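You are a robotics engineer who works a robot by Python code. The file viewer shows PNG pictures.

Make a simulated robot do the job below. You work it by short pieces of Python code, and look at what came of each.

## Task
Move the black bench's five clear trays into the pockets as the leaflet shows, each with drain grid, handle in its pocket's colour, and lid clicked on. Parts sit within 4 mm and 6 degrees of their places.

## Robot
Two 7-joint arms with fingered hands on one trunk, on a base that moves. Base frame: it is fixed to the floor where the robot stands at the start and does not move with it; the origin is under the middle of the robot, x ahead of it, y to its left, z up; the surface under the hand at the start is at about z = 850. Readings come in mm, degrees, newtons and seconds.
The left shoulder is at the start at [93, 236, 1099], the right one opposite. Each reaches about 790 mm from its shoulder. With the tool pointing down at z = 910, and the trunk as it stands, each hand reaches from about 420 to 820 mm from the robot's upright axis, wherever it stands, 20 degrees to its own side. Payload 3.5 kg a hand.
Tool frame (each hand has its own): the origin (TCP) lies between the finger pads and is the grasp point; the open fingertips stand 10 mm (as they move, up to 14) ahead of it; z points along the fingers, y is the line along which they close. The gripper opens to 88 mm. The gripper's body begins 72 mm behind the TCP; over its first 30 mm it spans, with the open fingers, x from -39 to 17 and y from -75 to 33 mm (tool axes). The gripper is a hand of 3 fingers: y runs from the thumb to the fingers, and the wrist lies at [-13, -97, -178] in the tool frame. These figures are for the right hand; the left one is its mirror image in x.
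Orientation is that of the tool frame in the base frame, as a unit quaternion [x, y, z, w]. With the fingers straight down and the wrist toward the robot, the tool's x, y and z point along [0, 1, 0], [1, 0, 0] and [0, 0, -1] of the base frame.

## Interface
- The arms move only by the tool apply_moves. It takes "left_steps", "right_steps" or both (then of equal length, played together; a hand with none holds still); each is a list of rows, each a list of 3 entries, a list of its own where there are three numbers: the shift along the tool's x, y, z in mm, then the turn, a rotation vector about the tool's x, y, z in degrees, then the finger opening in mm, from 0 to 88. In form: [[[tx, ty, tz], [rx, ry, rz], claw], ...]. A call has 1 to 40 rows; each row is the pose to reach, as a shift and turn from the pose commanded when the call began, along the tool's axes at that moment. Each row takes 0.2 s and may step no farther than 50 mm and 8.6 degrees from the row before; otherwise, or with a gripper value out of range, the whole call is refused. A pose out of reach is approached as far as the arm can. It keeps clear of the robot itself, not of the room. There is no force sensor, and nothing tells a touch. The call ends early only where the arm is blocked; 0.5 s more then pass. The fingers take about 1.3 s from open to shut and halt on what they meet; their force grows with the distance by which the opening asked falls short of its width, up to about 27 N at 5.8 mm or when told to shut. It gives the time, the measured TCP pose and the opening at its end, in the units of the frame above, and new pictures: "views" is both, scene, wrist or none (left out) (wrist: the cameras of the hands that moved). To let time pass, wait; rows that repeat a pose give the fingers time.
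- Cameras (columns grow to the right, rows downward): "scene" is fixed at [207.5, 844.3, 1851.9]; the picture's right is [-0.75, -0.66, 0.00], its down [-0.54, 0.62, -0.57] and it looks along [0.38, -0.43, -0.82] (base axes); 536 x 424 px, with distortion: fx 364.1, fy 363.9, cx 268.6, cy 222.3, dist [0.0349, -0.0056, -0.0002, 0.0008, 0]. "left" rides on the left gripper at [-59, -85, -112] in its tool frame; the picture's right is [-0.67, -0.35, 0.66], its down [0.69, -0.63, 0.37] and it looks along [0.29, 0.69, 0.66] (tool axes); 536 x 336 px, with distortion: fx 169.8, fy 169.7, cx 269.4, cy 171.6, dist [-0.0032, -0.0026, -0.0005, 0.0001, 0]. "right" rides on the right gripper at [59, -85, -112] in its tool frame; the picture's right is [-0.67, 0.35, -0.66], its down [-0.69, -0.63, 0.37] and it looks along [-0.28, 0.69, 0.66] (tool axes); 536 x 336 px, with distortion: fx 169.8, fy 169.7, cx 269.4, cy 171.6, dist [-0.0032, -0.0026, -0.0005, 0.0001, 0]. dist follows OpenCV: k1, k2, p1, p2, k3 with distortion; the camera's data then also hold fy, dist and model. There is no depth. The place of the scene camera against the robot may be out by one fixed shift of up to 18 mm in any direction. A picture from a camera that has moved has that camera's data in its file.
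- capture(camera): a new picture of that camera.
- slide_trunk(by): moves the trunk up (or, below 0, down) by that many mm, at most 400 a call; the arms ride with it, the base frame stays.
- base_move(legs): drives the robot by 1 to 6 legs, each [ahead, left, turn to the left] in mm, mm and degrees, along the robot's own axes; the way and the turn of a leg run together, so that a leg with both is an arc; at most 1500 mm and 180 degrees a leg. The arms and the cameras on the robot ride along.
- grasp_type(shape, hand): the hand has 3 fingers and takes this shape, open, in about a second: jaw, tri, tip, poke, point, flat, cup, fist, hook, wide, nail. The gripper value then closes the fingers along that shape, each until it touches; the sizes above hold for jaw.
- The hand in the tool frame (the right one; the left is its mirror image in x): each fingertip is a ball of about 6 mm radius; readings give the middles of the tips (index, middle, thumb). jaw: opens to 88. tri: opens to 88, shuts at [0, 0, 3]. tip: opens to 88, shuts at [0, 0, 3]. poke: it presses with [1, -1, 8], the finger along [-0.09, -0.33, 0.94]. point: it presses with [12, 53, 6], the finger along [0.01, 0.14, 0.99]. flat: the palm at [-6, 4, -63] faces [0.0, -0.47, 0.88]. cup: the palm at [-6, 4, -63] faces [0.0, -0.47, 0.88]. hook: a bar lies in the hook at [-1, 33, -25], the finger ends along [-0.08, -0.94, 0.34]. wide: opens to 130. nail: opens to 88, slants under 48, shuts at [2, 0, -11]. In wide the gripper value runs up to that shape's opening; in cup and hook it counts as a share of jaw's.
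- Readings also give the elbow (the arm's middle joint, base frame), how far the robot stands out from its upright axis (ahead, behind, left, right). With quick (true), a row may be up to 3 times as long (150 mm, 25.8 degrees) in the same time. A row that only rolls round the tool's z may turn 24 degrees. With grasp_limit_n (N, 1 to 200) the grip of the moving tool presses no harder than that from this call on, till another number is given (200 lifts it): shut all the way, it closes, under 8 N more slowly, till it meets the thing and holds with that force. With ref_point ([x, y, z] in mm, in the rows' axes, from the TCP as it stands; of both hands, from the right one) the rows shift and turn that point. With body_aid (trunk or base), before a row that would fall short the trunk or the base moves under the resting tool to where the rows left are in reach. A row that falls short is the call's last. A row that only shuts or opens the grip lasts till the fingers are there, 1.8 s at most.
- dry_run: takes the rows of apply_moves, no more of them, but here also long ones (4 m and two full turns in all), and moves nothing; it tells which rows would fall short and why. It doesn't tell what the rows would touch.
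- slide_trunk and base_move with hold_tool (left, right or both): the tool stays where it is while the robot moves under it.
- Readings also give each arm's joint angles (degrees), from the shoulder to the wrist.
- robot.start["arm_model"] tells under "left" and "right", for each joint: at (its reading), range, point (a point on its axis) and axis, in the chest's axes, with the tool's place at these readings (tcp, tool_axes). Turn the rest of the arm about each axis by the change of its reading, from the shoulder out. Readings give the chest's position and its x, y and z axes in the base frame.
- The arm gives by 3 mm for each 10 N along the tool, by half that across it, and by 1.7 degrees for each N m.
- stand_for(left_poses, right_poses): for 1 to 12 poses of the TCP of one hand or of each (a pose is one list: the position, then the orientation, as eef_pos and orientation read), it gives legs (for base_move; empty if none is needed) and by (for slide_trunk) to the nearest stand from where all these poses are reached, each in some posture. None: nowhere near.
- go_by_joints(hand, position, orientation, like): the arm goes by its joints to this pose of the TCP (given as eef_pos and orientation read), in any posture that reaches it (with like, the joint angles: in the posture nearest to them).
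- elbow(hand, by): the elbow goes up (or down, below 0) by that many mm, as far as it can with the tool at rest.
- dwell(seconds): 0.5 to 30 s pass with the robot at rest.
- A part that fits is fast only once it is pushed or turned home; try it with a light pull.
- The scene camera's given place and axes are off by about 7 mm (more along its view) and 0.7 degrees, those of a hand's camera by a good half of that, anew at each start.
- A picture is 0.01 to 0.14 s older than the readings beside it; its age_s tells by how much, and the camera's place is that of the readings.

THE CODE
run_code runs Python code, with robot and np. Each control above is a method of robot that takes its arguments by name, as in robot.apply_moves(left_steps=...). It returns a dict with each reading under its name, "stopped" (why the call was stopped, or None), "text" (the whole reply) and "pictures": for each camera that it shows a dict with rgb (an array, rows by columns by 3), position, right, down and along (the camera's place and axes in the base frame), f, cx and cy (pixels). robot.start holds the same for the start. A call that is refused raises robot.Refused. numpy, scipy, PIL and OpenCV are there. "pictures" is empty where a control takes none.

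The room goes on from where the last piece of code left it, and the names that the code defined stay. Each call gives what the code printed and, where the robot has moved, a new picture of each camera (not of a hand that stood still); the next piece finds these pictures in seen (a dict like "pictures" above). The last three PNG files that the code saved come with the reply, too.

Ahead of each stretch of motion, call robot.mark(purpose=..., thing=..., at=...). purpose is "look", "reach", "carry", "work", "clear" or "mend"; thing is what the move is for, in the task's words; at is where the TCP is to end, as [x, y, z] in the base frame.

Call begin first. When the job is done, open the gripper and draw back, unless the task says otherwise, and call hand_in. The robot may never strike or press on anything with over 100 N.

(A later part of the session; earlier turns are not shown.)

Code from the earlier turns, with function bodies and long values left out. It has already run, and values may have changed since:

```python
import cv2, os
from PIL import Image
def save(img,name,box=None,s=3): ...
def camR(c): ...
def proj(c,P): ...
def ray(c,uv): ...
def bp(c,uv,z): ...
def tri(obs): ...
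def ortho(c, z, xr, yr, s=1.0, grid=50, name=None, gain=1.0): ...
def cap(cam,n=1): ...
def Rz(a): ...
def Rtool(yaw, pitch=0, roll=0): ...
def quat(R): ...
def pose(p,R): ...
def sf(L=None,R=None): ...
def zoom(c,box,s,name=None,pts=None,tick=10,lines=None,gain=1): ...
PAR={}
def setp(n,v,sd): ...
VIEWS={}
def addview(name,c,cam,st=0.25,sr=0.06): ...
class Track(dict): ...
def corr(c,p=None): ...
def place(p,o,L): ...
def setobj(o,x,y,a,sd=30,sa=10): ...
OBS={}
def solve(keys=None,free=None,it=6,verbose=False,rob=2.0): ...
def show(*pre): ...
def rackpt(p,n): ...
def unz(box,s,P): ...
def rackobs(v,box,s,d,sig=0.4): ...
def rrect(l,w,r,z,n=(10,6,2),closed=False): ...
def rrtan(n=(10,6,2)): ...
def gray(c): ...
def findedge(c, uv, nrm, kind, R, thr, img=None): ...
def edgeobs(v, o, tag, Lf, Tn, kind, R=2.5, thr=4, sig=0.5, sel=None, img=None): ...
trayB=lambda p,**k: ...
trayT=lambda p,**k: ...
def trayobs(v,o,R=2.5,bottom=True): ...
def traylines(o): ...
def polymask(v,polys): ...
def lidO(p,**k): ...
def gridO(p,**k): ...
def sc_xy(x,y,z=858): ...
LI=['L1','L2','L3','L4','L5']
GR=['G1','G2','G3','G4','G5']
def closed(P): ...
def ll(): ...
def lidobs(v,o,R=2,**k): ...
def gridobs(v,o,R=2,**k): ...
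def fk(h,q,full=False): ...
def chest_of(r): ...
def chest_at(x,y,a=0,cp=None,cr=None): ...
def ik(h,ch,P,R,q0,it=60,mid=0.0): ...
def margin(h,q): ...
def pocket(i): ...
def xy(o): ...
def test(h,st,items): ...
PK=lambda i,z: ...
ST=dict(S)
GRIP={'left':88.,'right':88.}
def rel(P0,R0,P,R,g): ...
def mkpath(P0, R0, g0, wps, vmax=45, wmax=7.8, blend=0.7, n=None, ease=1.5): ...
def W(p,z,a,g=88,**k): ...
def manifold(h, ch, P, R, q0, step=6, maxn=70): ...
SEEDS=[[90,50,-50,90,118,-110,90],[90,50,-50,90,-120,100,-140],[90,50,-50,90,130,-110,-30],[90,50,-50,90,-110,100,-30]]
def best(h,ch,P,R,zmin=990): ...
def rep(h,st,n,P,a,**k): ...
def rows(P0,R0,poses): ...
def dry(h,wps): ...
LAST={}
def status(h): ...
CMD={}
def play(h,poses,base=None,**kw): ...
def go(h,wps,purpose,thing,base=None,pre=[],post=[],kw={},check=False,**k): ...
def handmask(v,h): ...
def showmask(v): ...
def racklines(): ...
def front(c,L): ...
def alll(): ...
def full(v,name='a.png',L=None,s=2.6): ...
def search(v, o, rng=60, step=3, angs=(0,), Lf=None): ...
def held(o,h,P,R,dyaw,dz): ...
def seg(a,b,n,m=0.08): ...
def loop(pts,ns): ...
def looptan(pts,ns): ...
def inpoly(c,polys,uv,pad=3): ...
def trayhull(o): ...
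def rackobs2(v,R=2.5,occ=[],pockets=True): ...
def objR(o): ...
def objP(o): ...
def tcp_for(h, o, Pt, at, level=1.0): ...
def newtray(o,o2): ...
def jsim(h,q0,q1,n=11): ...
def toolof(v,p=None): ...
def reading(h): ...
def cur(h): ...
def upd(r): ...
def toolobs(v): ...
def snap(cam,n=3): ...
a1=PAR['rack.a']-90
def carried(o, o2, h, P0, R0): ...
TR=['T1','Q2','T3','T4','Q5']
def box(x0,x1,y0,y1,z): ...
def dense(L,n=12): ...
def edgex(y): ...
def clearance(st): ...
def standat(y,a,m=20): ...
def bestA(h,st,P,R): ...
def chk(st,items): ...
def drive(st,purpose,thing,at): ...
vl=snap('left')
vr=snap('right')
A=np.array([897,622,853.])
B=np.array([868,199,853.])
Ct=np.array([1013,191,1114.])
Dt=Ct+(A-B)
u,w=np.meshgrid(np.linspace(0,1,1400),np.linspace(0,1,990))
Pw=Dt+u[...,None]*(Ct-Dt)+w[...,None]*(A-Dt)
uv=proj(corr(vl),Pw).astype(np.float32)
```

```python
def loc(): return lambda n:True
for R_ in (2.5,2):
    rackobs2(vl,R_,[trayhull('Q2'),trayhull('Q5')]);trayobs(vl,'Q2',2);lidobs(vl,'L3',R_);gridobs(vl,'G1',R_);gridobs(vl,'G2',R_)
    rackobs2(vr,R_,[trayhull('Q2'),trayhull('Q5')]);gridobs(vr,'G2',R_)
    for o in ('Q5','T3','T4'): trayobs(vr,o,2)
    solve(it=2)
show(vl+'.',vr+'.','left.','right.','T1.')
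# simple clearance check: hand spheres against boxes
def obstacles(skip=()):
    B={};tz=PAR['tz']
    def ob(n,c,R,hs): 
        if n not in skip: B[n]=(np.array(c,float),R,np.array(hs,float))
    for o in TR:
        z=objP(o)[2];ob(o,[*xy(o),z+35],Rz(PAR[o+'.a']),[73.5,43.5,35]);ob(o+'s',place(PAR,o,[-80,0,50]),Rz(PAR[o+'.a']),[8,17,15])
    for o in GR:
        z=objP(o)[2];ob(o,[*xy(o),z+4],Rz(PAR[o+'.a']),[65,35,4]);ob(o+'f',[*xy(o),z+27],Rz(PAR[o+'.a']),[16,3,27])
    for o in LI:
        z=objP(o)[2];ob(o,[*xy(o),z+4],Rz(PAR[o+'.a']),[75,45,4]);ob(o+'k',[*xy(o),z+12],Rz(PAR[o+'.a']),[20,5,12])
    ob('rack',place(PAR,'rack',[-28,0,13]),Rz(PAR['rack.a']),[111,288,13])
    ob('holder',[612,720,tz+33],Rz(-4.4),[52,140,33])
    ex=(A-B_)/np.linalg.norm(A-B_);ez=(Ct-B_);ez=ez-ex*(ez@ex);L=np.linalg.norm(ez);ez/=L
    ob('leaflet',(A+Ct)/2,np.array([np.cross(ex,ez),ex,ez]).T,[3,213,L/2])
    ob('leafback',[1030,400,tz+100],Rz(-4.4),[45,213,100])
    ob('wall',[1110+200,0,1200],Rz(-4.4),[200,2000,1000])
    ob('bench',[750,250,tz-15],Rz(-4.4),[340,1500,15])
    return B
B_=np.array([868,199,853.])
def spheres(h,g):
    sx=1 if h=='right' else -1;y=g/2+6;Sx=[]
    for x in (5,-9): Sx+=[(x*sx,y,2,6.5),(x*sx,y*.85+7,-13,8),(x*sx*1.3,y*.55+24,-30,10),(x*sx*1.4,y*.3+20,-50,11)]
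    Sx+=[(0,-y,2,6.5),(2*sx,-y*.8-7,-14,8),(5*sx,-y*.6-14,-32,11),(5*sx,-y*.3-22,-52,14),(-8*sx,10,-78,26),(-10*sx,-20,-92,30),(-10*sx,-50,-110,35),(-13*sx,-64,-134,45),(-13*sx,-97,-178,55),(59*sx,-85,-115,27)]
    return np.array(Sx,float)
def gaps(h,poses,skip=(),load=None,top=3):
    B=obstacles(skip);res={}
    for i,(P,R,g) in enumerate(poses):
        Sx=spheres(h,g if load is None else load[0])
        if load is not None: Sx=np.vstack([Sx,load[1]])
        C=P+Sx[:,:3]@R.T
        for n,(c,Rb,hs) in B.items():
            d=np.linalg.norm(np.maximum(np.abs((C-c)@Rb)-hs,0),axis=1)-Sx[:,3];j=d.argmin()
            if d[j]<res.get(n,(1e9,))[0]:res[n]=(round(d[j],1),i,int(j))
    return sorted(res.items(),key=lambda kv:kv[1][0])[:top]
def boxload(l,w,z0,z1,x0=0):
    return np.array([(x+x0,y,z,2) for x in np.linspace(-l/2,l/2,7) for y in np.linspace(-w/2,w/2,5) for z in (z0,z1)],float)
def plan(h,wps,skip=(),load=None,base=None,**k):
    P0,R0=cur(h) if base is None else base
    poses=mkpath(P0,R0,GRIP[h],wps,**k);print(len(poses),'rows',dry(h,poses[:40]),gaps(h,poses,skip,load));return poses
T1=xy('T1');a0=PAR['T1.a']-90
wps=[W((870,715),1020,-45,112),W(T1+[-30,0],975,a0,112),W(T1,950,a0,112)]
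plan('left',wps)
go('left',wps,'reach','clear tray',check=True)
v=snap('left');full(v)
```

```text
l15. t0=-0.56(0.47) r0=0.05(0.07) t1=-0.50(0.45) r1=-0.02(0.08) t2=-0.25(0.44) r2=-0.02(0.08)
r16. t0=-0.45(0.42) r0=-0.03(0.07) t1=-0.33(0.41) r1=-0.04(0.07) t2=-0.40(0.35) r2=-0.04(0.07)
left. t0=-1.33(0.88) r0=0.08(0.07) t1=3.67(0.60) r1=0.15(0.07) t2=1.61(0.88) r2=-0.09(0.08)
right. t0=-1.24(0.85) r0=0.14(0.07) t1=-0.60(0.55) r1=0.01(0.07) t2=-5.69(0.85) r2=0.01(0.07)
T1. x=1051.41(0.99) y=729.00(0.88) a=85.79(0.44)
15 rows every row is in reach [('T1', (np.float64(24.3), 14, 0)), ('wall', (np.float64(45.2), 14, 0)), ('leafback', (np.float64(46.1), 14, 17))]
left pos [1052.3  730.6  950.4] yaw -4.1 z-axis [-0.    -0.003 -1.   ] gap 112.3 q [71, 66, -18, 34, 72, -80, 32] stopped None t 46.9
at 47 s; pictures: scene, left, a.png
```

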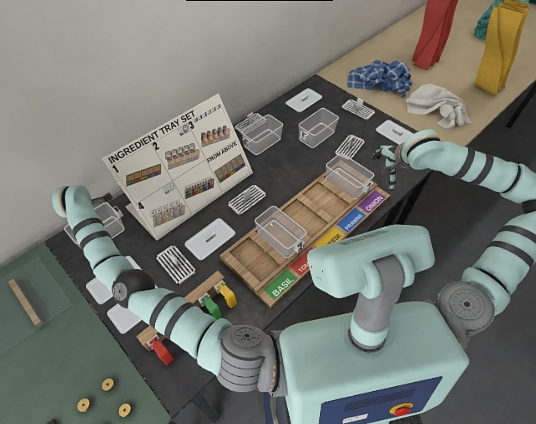

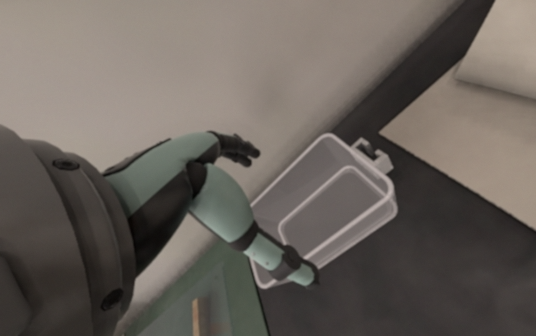

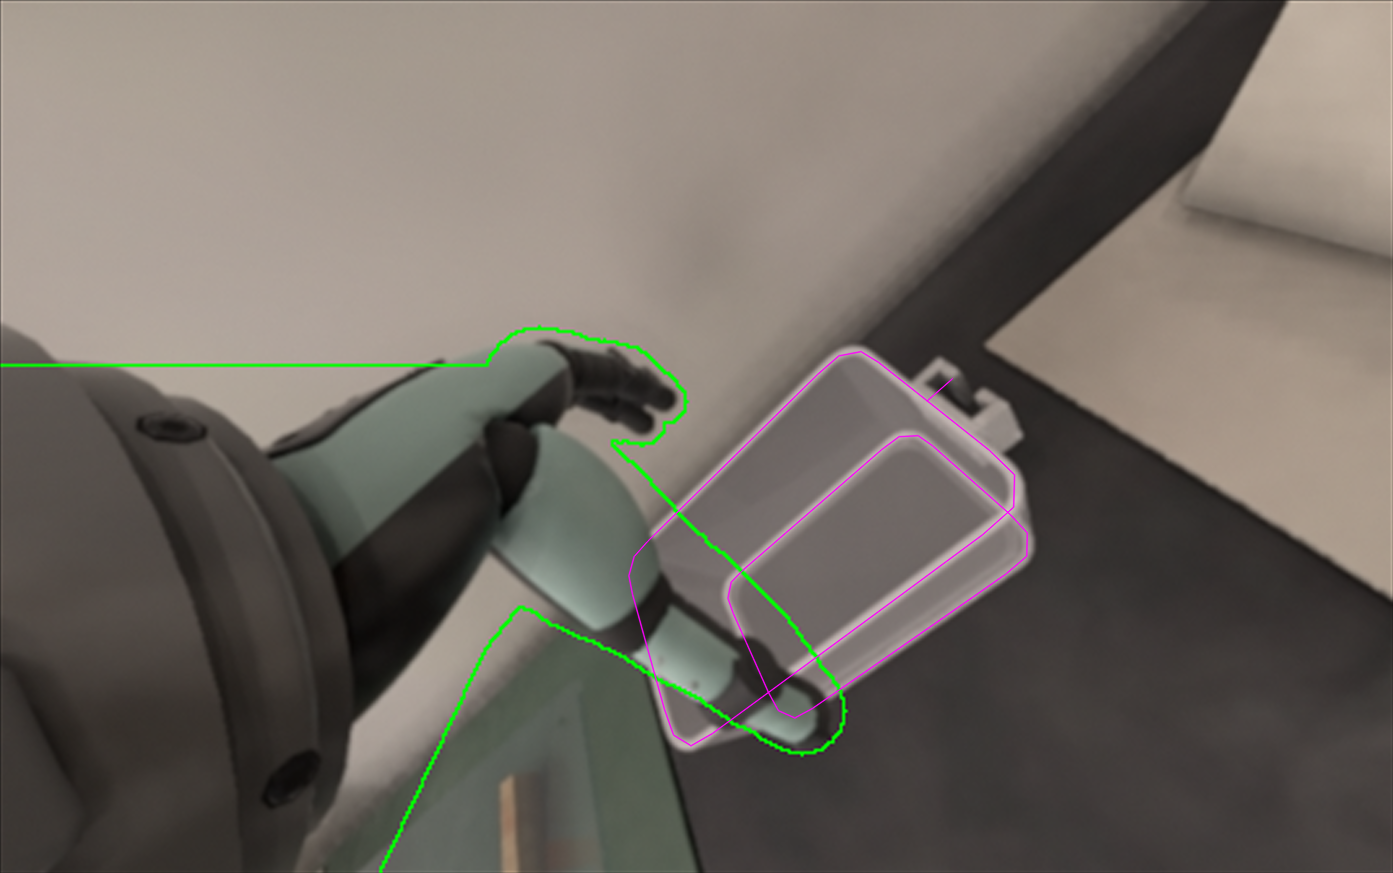

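```python
def local_solve(objs,v,it=3):
    ks=[k for k in OBS if k[0]==v or k[1] in objs]
    solve(keys=ks,free=lambda n:n.split('.')[0] in objs or n.startswith(v+'.'),it=it)
def grip_tray(h,o,sg):
    v=LAST[h]
    for R_ in (3,2): trayobs(v,o,R_);local_solve([o],v)
    show(o+'.',v+'.')
    Rg=Rtool(PAR[o+'.a']+sg*90);Pg=place(PAR,o,[-3,0,0]);Pg[2]=907
    go(h,[(Pg+[0,0,25],Rg,110),(Pg,Rg,106)],'reach','clear tray',post=[(Pg,Rg,60)],kw=dict(grasp_limit_n=18),vmax=25)
    tips=np.array(ST[h+'_fingertips']);print(tips.tolist());assert 90<tips[0,1]-tips[2,1]<103
    TR.remove(o)
def see_held(h,o,dyaw):
    v=snap(h);held(o,h,*cur(h),dyaw,PAR['tz']-907);search(v,o,6,1,(0,))
    Q=[t for t in TR if t[0]=='Q']
    for R_ in (6,5,4,3,2):
        rackobs2(v,min(R_,3),[trayhull(t) for t in Q+[o]]);trayobs(v,o,R_);local_solve([o],v)
    show(o+'.',v+'.');full(v,L=racklines()+sum([traylines(t) for t in Q+[o]],[]));return v
TL=(86,boxload(162,88,-14,55,-5))
grip_tray('left','T1',-1)
P1=pocket(1);T1=xy('T1');a0=PAR['T1.a']-90;a1=PAR['rack.a']-90
wps=[W(T1+[-3,0],960,a0,60),W((900,740),1005,a0-20,60),W((720,600),1010,a0-65,60),W(P1+[-3,0,0],995,a1,60),W(P1+[-3,0,0],946,a1,60)]
plan('left',wps,load=TL,base=CMD['left'],skip=('bench',))
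go('left',wps,'carry','clear tray',check=True,base=CMD['left'])
v=see_held('left','h3',90);print(pocket(1))
```

```text
T1. x=1051.44(0.27) y=729.10(0.25) a=85.77(0.19)
l17. t0=0.71(0.39) r0=-0.07(0.11) t1=0.29(0.39) r1=0.07(0.10) t2=-0.07(0.29) r2=0.03(0.13)
left pos [1049.9  726.2  908.3] yaw -4.1 z-axis [ 0.001 -0.001 -1.   ] gap 89.3 q [65, 64, -18, 37, 70, -75, 33] stopped None t 49.0
[[-5.0, 51.8, 0.5], [9.0, 46.6, 2.7], [-0.3, -52.4, 0.9]]
Traceback (most recent call last):
  File "code39", line 20, in <module>
    grip_tray('left','T1',-1)
    ~~~~~~~~~^^^^^^^^^^^^^^^^
  File "code39", line 11, in grip_tray
    tips=np.array(ST[h+'_fingertips']);print(tips.tolist());assert 90<tips[0,1]-tips[2,1]<103
                                                                   ^^^^^^^^^^^^^^^^^^^^^^^^^^
AssertionError
at 49 s; pictures: scene, left
```

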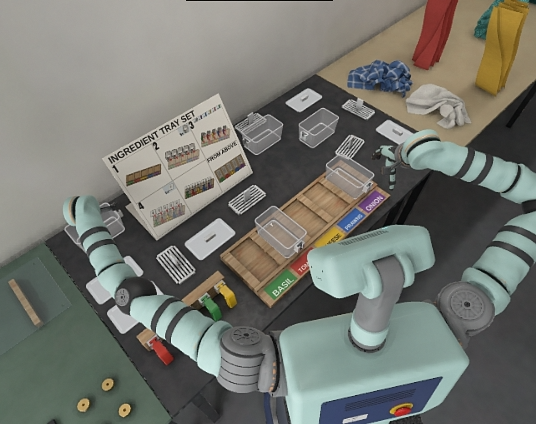

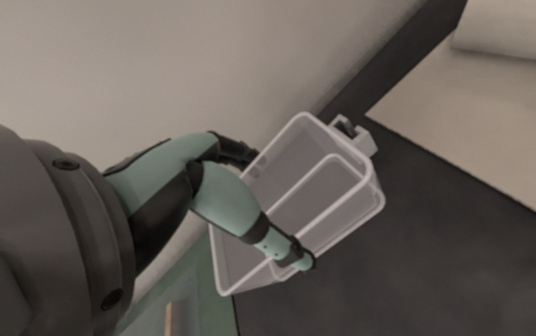

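```python
TR.remove('T1')
P1=pocket(1);T1=xy('T1');a0=PAR['T1.a']-90;a1=PAR['rack.a']-90
wps=[W(T1+[0,-3],960,a0,60),W((900,740),1005,a0-20,60),W((720,600),1010,a0-65,60),W(P1+[-3,0,0],995,a1,60),W(P1+[-3,0,0],948,a1,60)]
ps=plan('left',wps,load=TL,base=CMD['left'],skip=('bench',))
assert gaps('left',ps,('bench',),TL)[0][1][0]>8
go('left',wps,'carry','clear tray',check=True,base=CMD['left']);print(ST['left_fingertips'])
v=see_held('left','h3',90);print(pocket(1))
```

```text
17 rows every row is in reach [('Q2', (np.float64(10.9), 16, 4)), ('rack', (np.float64(11.7), 16, 19)), ('leaflet', (np.float64(19.2), 3, 26))]
left pos [597.8 473.9 950.2] yaw -94.6 z-axis [-0.002  0.004 -1.   ] gap 83.4 q [53, 67, -24, 130, 109, -90, 36] stopped None t 52.9
[[-4.9, 49.7, 1.1], [9.0, 46.6, 2.7], [0.7, -50.4, 0.9]]
h3. x=603.91(0.22) y=472.36(0.22) a=-4.82(0.14) z=893.47(0.42) rx=-0.37(0.12) ry=-1.63(0.18)
l18. t0=-0.27(0.44) r0=0.03(0.05) t1=-0.31(0.33) r1=0.01(0.09) t2=0.14(0.29) r2=-0.00(0.08)
[603.80322183 473.40481173 870.15270861]
at 53 s; pictures: scene, left, a.png
```

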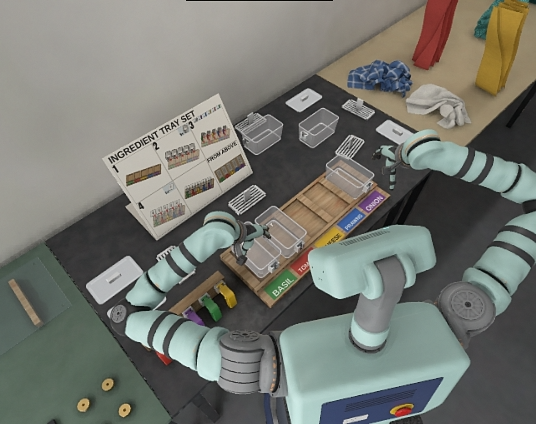

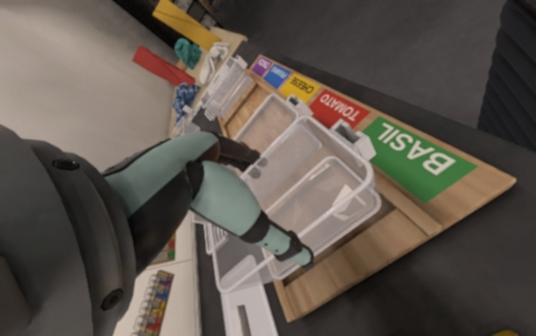

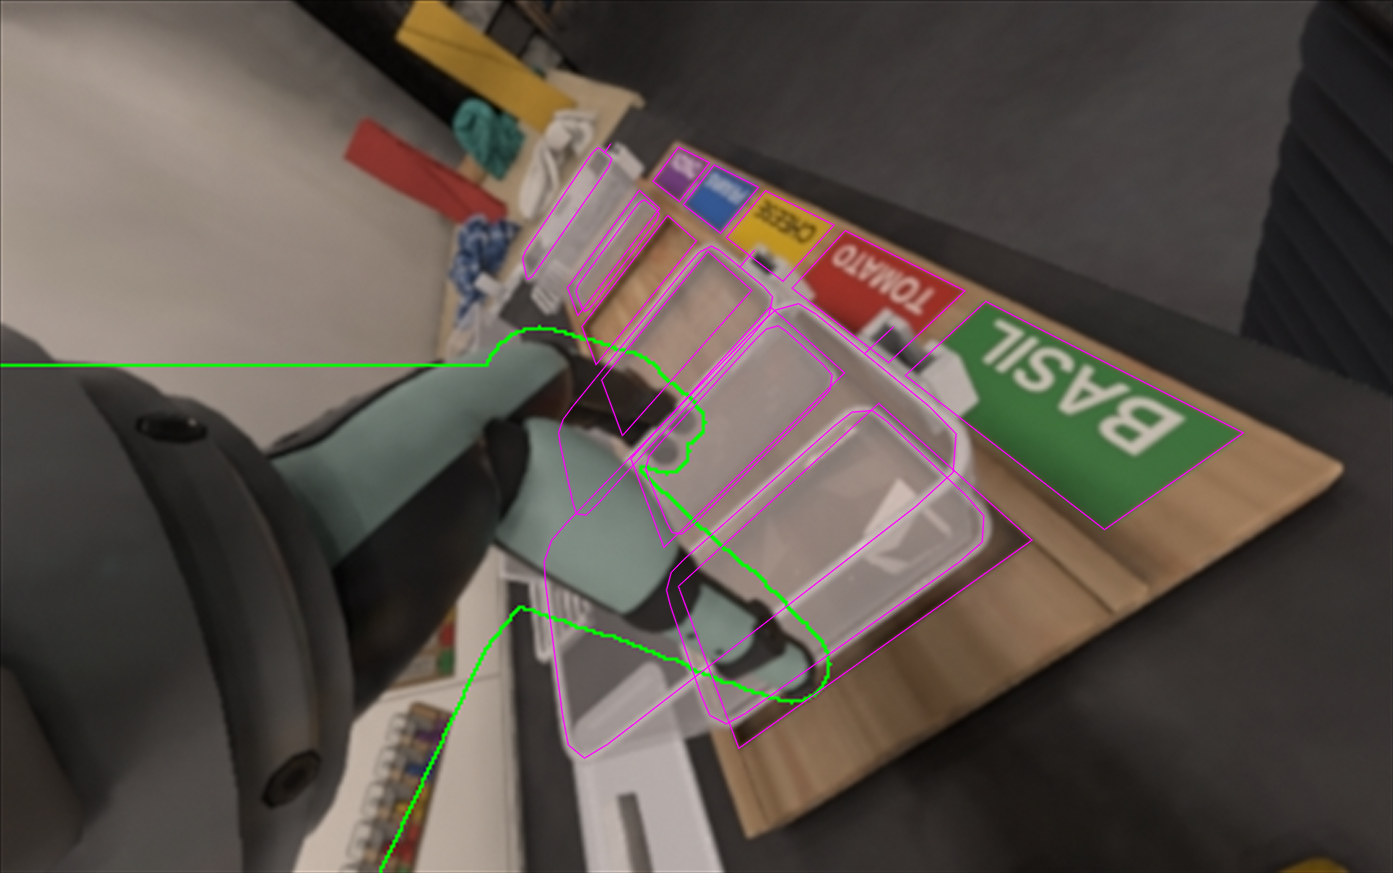

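```python
def set_tray(h,o,i,away):
    Pe,Re=tcp_for(h,o,pocket(i)+[0,0,0.4],PAR['rack.a'])
    go(h,[(Pe+[0,0,15],Re,60),(Pe,Re,60)],'carry','clear tray',vmax=9,blend=0.4,ease=1)
    v=snap(h);q=f'Q{i}';setobj(q+'h',*pocket(i)[:2],PAR['rack.a'],5,4);setp(q+'h.z',871,5);setp(q+'h.rx',0,4);setp(q+'h.ry',0,4)
    Q=[t for t in TR if t[0]=='Q']
    for R_ in (3,2):
        rackobs2(v,R_,[trayhull(t) for t in Q+[q+'h']]);trayobs(v,q+'h',R_);local_solve([q+'h'],v)
    show(q+'h.');print(pocket(i))
    assert PAR[q+'h.z']<873.5 and abs(PAR[q+'h.ry'])<1.6
    P,R=CMD[h]
    go(h,[(P+[0,0,50],R,97)]+away,'clear','clear tray',pre=[(P,R,97)],base=CMD[h],check=True)
    setobj(q,*xy(q+'h'),PAR[q+'h.a'],5,4);setp(q+'.z',PAR['Q5.z'],1);TR.append(q)
def see_trays(h,R0=2.5):
    v=snap(h);Q=[t for t in TR if t[0]=='Q']
    for R_ in (R0,2):
        rackobs2(v,R_,[trayhull(t) for t in Q])
        for t in Q: trayobs(v,t,R_)
        local_solve(Q,v)
    for t in Q: print(t,(Rz(-PAR['rack.a'])@(objP(t)-pocket(int(t[1])))).round(1),round(PAR[t+'.a']-PAR['rack.a'],1))
    return v
set_tray('left','h3',1,[W((665,575),1060,-65,97)])
v=see_trays('left');full(v)
```

```text
left pos [599.5 474.3 928.5] yaw -94.0 z-axis [-0.026  0.011 -1.   ] gap 83.5 q [50, 65, -24, 129, 107, -88, 34] stopped None t 53.9
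Q1h. x=603.30(0.23) y=472.95(0.23) a=-4.37(0.15) z=871.65(0.45) rx=0.34(0.13) ry=0.49(0.19)
[603.80322183 473.40481173 870.15270861]
left pos [ 666.6  574.6 1058.4] yaw -64.9 z-axis [-0.001 -0.004 -1.   ] gap 95.9 q [37, 97, 5, 128, 125, -87, 48] stopped None t 57.4
Q2 [0.  0.4 1.1] 0.4
Q5 [-0.7 -0.1  0.9] 0.3
Q1 [-0.1 -0.4  1.6] 0.1
at 57 s; pictures: scene, left, a.png
```

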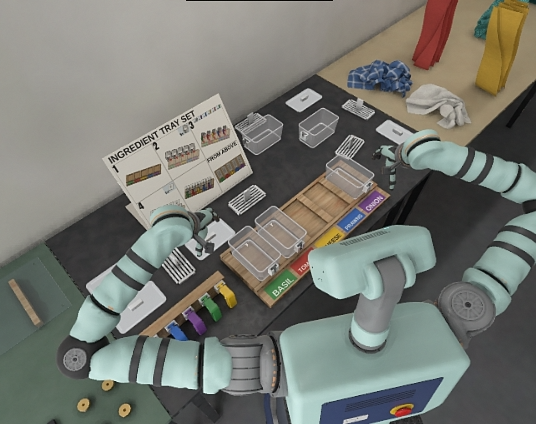

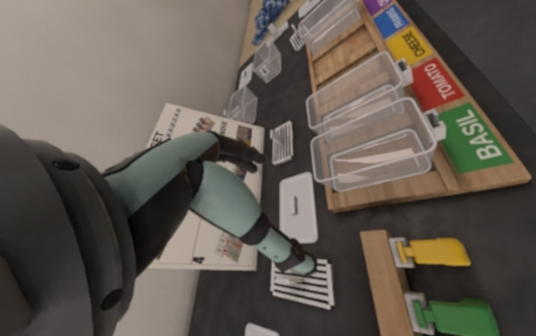

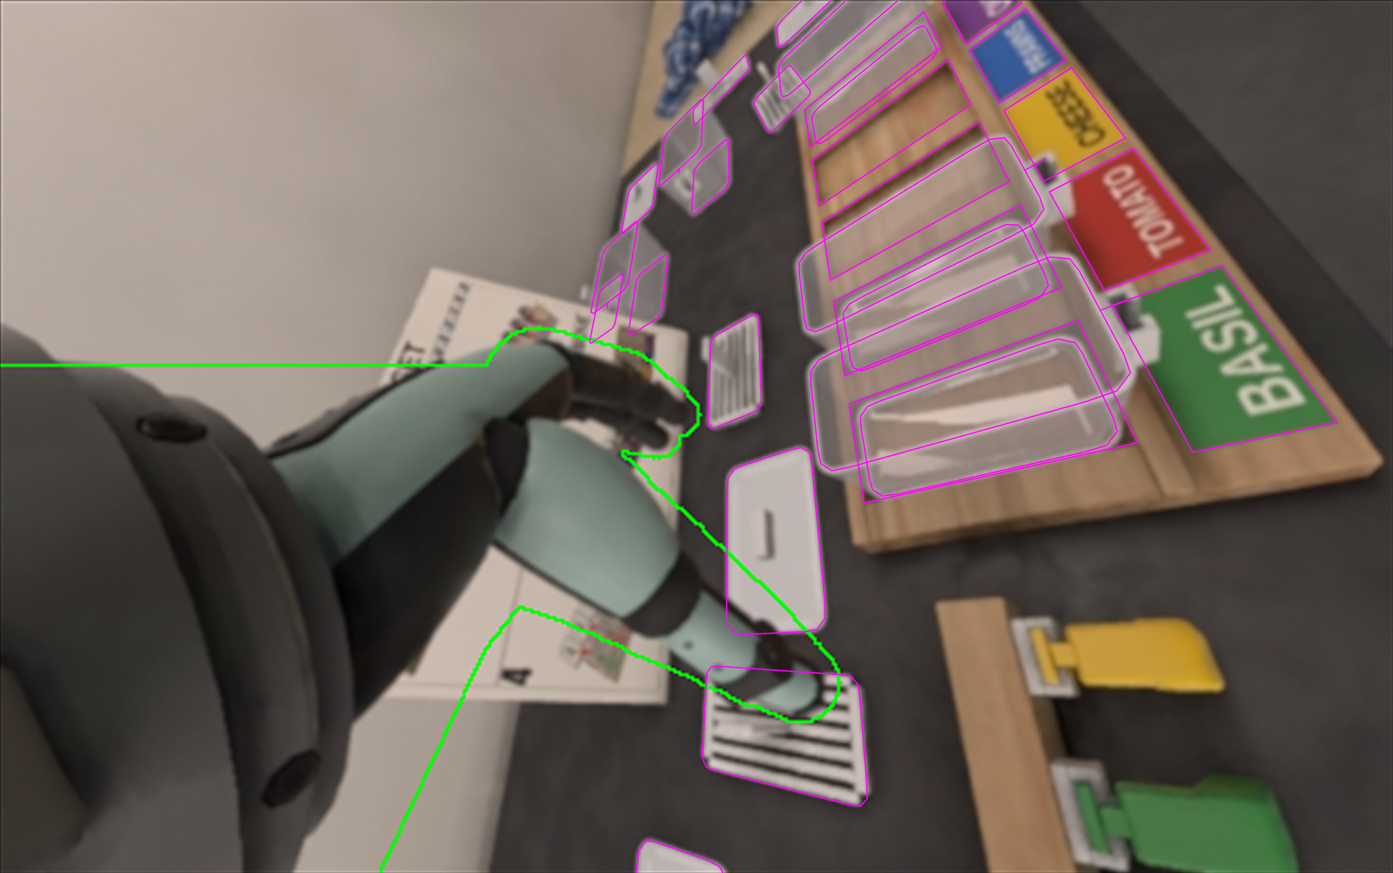

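```python
vh0=v
its=[('right','T4',[*xy('T4'),908],-4),('right','T3',[*xy('T3'),908],-5),('right','T3hi',[*xy('T3'),960],-5),('right','P3',PK(3,926),86),('right','P4',PK(4,926),86),('right','P5',PK(5,915),86),('right','G4',[*xy('G4'),895],7),('right','G5',[*xy('G5'),895],91),('left','G2',[*xy('G2'),895],-4),('left','P2',PK(2,915),-94)]
for y,a in [(75,20),(50,22),(30,27)]: chk(standat(y,a),its)
for y,a in [(60,40),(40,45)]: chk(standat(y,a),[('right','G3',[*xy('G3'),895],-5,-12),('right','G3',[*xy('G3'),895],-5,-18),('right','G3hi',[*xy('G3'),930],-5,-12),('right','P3',PK(3,915),86)])
```

```text
stand [130.  75.  20.] clear 20
    right T4 m43 ([44, 70, -19, 101, 78, -100, 83], [513, -313, 1016])
    right T3 m36 ([98, 42, -89, 38, 95, -66, 69], [601, -89, 1114])
    right T3hi m36 ([103, 43, -89, 38, 99, -72, 68], [599, -88, 1140])
    right P3 m38 ([75, 38, -46, 106, 96, -88, 35], [588, -115, 1010])
    right P4 m21 ([63, 56, -38, 123, 103, -86, 31], [567, -226, 1014])
    right P5 m12 ([40, 74, -20, 132, 112, -80, 16], [499, -331, 1024])
    right G4 m14 ([-6, 131, -7, 130, 61, -37, 104], [431, -317, 1267])
    right G5 m22 ([56, 72, -1, 24, 140, -142, -51], [533, -303, 1060])
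    left G2 m48 ([104, 25, -90, 50, 100, -53, 43], [427, 423, 1117])
    left P2 m24 ([73, 41, -37, 77, 140, -117, -27], [348, 530, 1014])
stand [127.  50.  22.] clear 20
    right T4 m42 ([45, 69, -19, 102, 78, -102, 86], [524, -323, 1016])
    right T3 m33 ([88, 37, -51, 35, 68, -79, 68], [601, -91, 1073])
    right T3hi m33 ([93, 38, -51, 35, 72, -85, 67], [602, -88, 1100])
    right P3 m41 ([76, 37, -47, 103, 95, -87, 35], [591, -116, 1012])
    right P4 m23 ([64, 54, -39, 121, 102, -87, 34], [577, -225, 1011])
    right P5 m12 ([42, 72, -21, 132, 109, -81, 21], [516, -334, 1019])
    right G4 m12 ([4, 99, 1, 132, 77, -74, 92], [433, -405, 1126])
    right G5 m22 ([45, 71, 9, 37, 142, -142, -42], [520, -335, 1036])
    left G2 m40 ([103, 22, -89, 42, 105, -53, 34], [417, 391, 1109])
    left P2 m22 ([76, 39, -38, 70, 142, -121, -30], [340, 502, 1021])
stand [122.  30.  27.] clear 20
    right T4 m40 ([37, 71, -11, 104, 78, -104, 89], [532, -329, 1011])
    right T3 m40 ([97, 48, -90, 42, 94, -68, 75], [614, -108, 1118])
    right T3hi m40 ([102, 49, -90, 42, 98, -73, 73], [611, -107, 1143])
    right P3 m40 ([74, 40, -45, 104, 94, -88, 37], [601, -116, 1012])
    right P4 m21 ([62, 59, -37, 123, 101, -86, 36], [590, -227, 1016])
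    right P5 m10 ([35, 72, -14, 134, 108, -83, 24], [528, -335, 1013])
    right G4 m10 ([-1, 137, -16, 134, 54, -36, 118], [456, -305, 1291])
    right G5 m20 ([32, 72, 22, 45, 143, -144, -36], [517, -349, 1020])
    left G2 m-99 None
    left P2 m27 ([79, 25, -26, 56, 137, -136, -28], [339, 446, 1015])
stand [125.  60.  40.] clear 20
    right G3 m35 ([85, 68, -90, 37, 85, -46, 64], [650, -81, 1100])
    right G3 m45 ([83, 72, -90, 47, 69, -43, 80], [648, -101, 1103])
    right G3hi m37 ([89, 70, -91, 39, 88, -49, 63], [649, -85, 1119])
    right P3 m21 ([58, 65, -36, 123, 94, -82, 43], [636, -119, 1024])
stand [127.  40.  45.] clear 20
    right G3 m44 ([82, 76, -90, 46, 82, -47, 71], [660, -99, 1110])
    right G3 m52 ([81, 79, -90, 54, 66, -45, 86], [657, -114, 1113])
    right G3hi m45 ([86, 78, -89, 47, 84, -51, 69], [658, -103, 1127])
    right P3 m19 ([52, 65, -29, 125, 94, -86, 46], [646, -114, 1012])
at 57 s; pictures: none, as the robot has not moved
```

```python
r=drive(standat(65,21,22),'reach','clear tray',[*xy('T4').round(),950])
assert not r['stopped']
vr=snap('right')
for R_ in (3,2):
    trayobs(vr,'T4',R_);trayobs(vr,'T3',R_);local_solve(['T4','T3'],vr)
T4=xy('T4');a0=PAR['T4.a']+90
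wps=[W(T4+[-15,15],985,a0,112),W(T4,950,a0,112)]
plan('right',wps)
go('right',wps,'reach','clear tray',check=True)
v=snap('right');full(v)
```

```text
leg [  46. -565.] -> [129.9, 70.0, 21.2] stopped None clear 19
left pos [ 424.6  483.5 1058.6] yaw -6.8 z-axis [ 0.005 -0.003 -1.   ] gap 95.9 q [37, 97, 4, 128, 125, -87, 48] stopped None t 60.7
right pos [ 698.3   43.5 1081.3] yaw 21.3 z-axis [-0.001 -0.004 -1.   ] gap 104.0 q [108, 84, -70, 116, 111, -94, 88] stopped None t 60.7
7 rows every row is in reach [('T4', (np.float64(24.3), 6, 0)), ('T4s', (np.float64(78.2), 5, 0)), ('G4f', (np.float64(81.2), 6, 8))]
right pos [ 810.5 -113.9  949.8] yaw -3.6 z-axis [-0.003  0.    -1.   ] gap 111.4 q [86, 93, -75, 104, 88, -75, 86] stopped None t 62.6
at 63 s; pictures: scene, right, left, a.png
```

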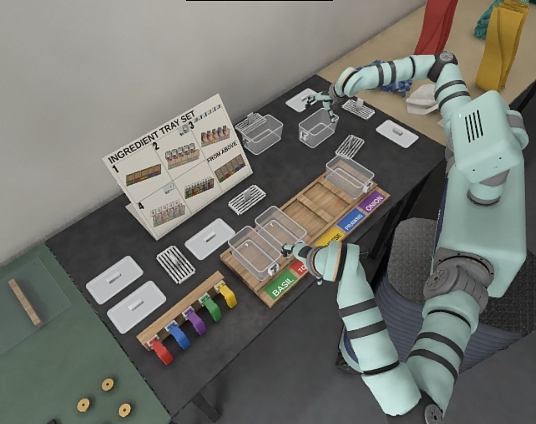

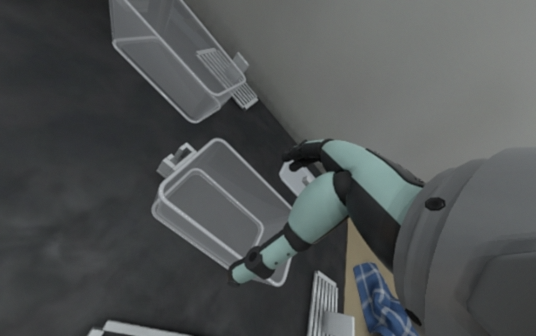

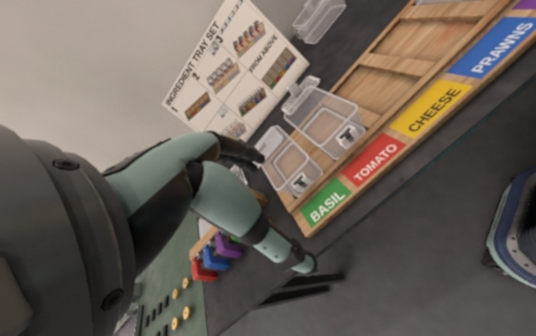

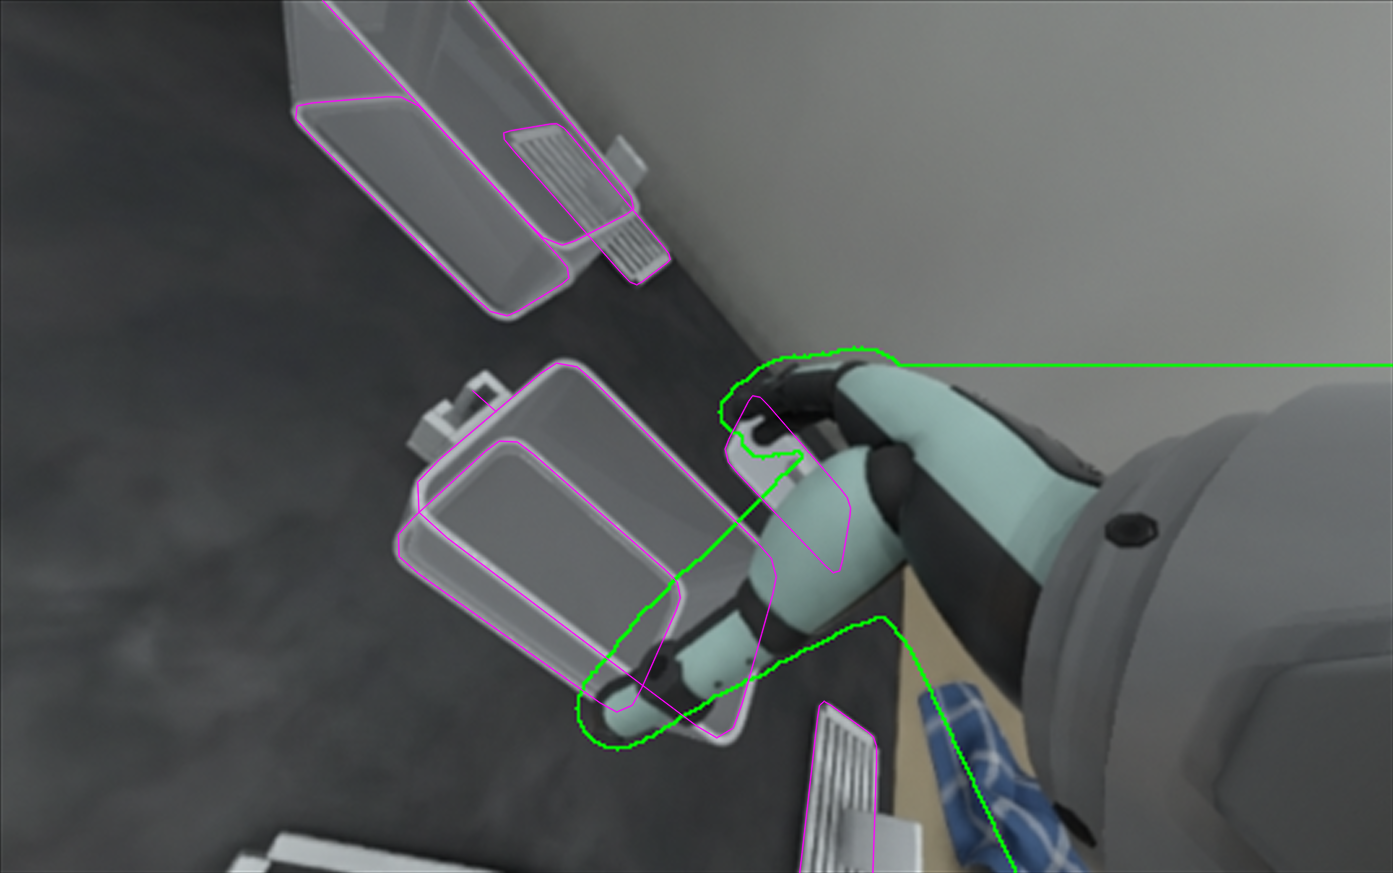

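```python
def grip_tray(h,o,sg):
    v=LAST[h]
    for R_ in (3,2): trayobs(v,o,R_);local_solve([o],v)
    show(o+'.',v+'.')
    Rg=Rtool(PAR[o+'.a']+sg*90);Pg=place(PAR,o,[-3,0,0]);Pg[2]=909
    go(h,[(Pg+[0,0,25],Rg,110),(Pg,Rg,106)],'reach','clear tray',post=[(Pg,Rg,60)],kw=dict(grasp_limit_n=18),vmax=25)
    tips=np.array(ST[h+'_fingertips']);print(tips.tolist());assert 90<tips[0,1]-tips[2,1]<107
    TR.remove(o)
def carry(h,wps,thing,load,skip=('bench',),mingap=4,**k):
    ps=plan(h,wps,load=load,base=CMD[h],skip=skip,**k)
    assert gaps(h,ps,skip,load)[0][1][0]>mingap
    go(h,wps,'carry',thing,check=True,base=CMD[h],**k)
TLR=(86,boxload(162,88,-14,55,5))
grip_tray('right','T4',1)
P4=pocket(4);T4=xy('T4');a0=PAR['T4.a']+90;a1=PAR['rack.a']+90
carry('right',[W(T4+[0,3],965,a0,60),W((720,30),1010,a0+50,60),W(P4+[-3,0,0],1005,a1,60),W(P4+[-3,0,0],948,a1,60)],'clear tray',TLR)
v=see_held('right','h4',-90);print(pocket(4))
```

```text
T4. x=808.74(0.10) y=-111.33(0.09) a=-93.96(0.12)
r22. t0=-1.37(0.38) r0=-0.12(0.10) t1=0.03(0.36) r1=-0.01(0.10) t2=0.39(0.27) r2=0.01(0.11)
right pos [ 808.6 -106.9  910.7] yaw -4.2 z-axis [-0.004 -0.001 -1.   ] gap 88.2 q [82, 90, -76, 104, 82, -72, 90] stopped None t 65.0
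[[5.3, 49.1, 2.2], [-9.0, 45.5, 3.9], [-0.9, -52.3, 1.4]]
16 rows every row is in reach [('Q5', (np.float64(7.4), 7, 79)), ('rack', (np.float64(11.7), 15, 19)), ('T3', (np.float64(38.7), 0, 87))]
right pos [576.7 146.4 947.1] yaw 85.4 z-axis [-0.    -0.004 -1.   ] gap 82.7 q [90, 71, -68, 126, 105, -61, 29] stopped None t 68.6
h4. x=581.54(0.22) y=145.34(0.21) a=-4.05(0.15) z=890.34(0.45) rx=0.01(0.13) ry=-0.53(0.19)
r23. t0=0.16(0.47) r0=-0.03(0.06) t1=-1.03(0.35) r1=0.03(0.10) t2=-0.00(0.29) r2=-0.12(0.09)
[578.5664546  144.43481552 870.15270861]
at 69 s; pictures: scene, right, a.png
```

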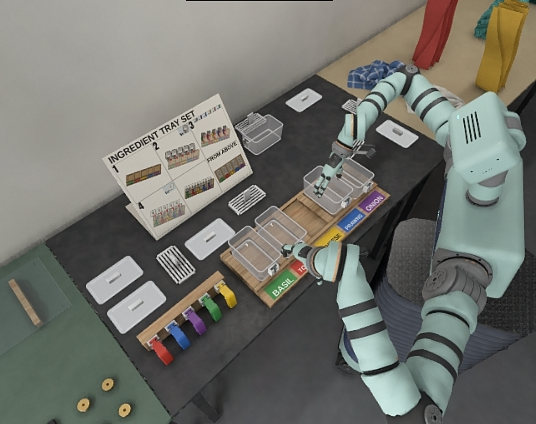

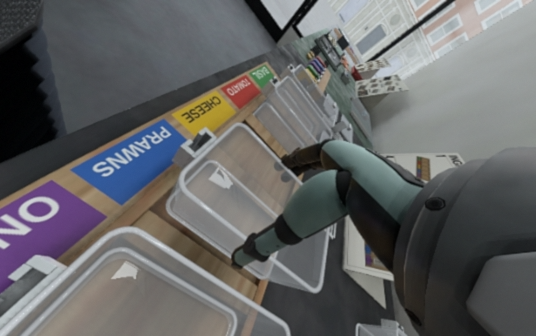

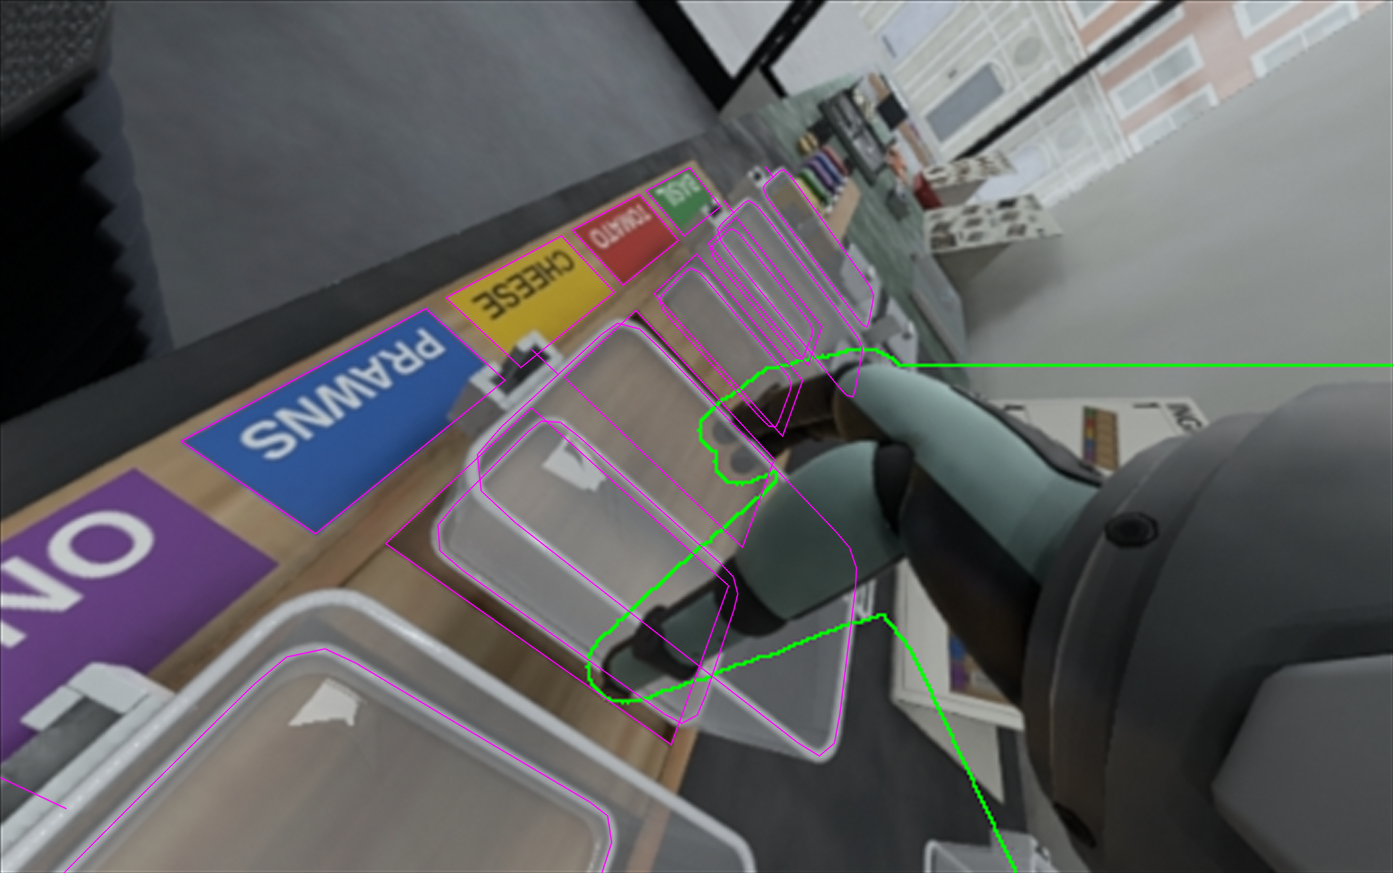

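```python
set_tray('right','h4',4,[])
T3=xy('T3');a0=PAR['T3.a']+90
wps=[W((760,80),1000,35,112),W(T3+[-25,0],978,a0,112),W(T3,950,a0,112)]
ps=plan('right',wps,base=CMD['right'])
go('right',wps,'reach','clear tray',check=True,base=CMD['right'])
v=snap('right');full(v)
```

```text
right pos [574.5 146.  929.4] yaw 84.8 z-axis [-0.008  0.    -1.   ] gap 87.7 q [87, 71, -68, 126, 101, -59, 30] stopped None t 69.8
Q4h. x=578.78(0.21) y=144.10(0.22) a=-4.29(0.15) z=872.53(0.43) rx=-0.36(0.13) ry=0.42(0.18)
[578.5664546  144.43481552 870.15270861]
right pos [573.8 145.7 977.3] yaw 84.8 z-axis [-0.008  0.002 -1.   ] gap 96.9 q [93, 73, -66, 126, 111, -63, 30] stopped None t 72.0
14 rows every row is in reach [('T3', (np.float64(24.3), 13, 0)), ('Q4', (np.float64(30.7), 0, 4)), ('Q5', (np.float64(31.3), 0, 8))]
right pos [947.2  58.8 950.9] yaw -4.9 z-axis [ 0.002  0.007 -1.   ] gap 111.1 q [98, 45, -77, 42, 90, -75, 71] stopped None t 75.3
at 75 s; pictures: scene, right, a.png
```

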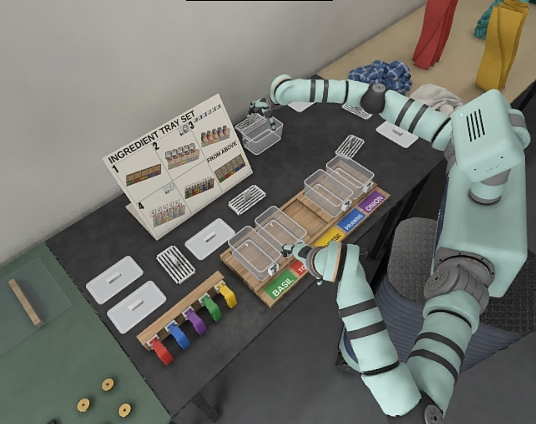

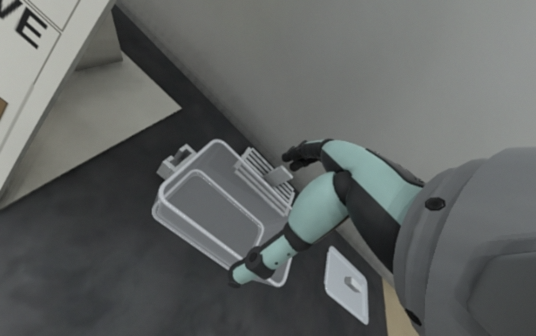

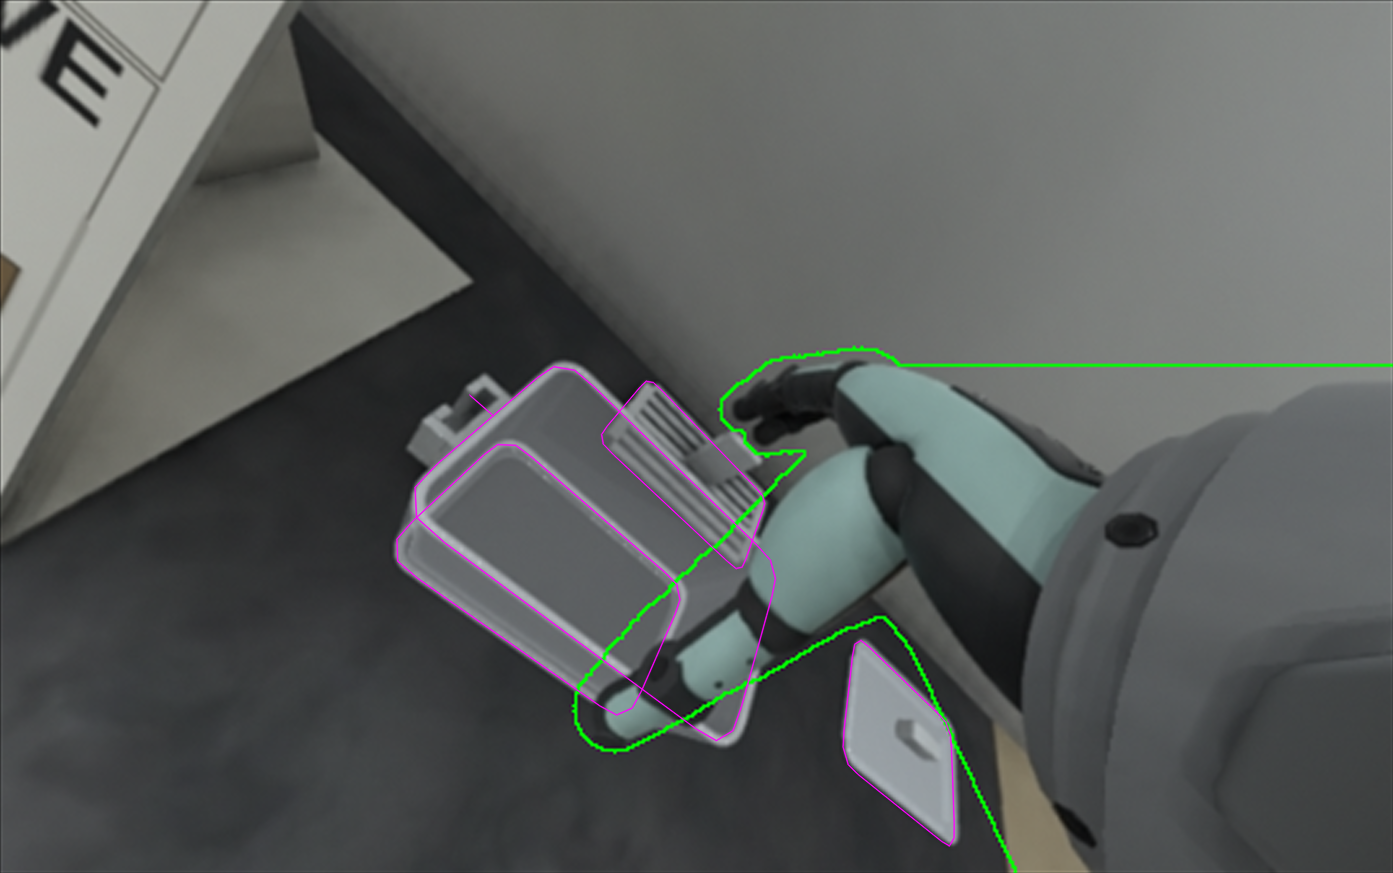

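```python
grip_tray('right','T3',1)
P3=pocket(3);T3=xy('T3');a0=PAR['T3.a']+90;a1=PAR['rack.a']+90
carry('right',[W(T3+[0,3],960,a0,60),W((800,80),1005,a0+28,60),W((660,200),1014,a0+70,60),W(P3+[-3,0,0],1010,a1,60),W(P3+[-3,0,0],948,a1,60)],'clear tray',TLR)
v=see_held('right','h5',-90);print(pocket(3))
```

```text
T3. x=946.04(0.13) y=59.35(0.10) a=-94.88(0.14)
r25. t0=-1.67(0.38) r0=-0.09(0.10) t1=0.19(0.36) r1=0.02(0.10) t2=-0.16(0.28) r2=-0.03(0.12)
right pos [946.6  63.1 909.3] yaw -4.9 z-axis [-0.001 -0.001 -1.   ] gap 85.0 q [94, 43, -78, 41, 86, -72, 72] stopped None t 77.8
[[5.1, 48.2, 2.0], [-9.7, 44.0, 4.0], [-0.4, -51.4, 0.3]]
16 rows every row is in reach [('Q4', (np.float64(10.9), 7, 79)), ('rack', (np.float64(11.7), 15, 19)), ('Q2', (np.float64(12.2), 15, 0))]
right pos [583.4 255.6 946.3] yaw 85.4 z-axis [-0.    -0.004 -1.   ] gap 81.2 q [94, 50, -69, 108, 101, -66, 35] stopped None t 82.3
h5. x=589.03(0.22) y=252.66(0.23) a=-6.54(0.16) z=890.55(0.48) rx=0.09(0.14) ry=-1.96(0.20)
r26. t0=0.04(0.48) r0=0.07(0.07) t1=-0.02(0.37) r1=0.02(0.10) t2=0.43(0.31) r2=-0.01(0.09)
[586.97871035 254.09148092 870.15270861]
at 82 s; pictures: scene, right, a.png
```

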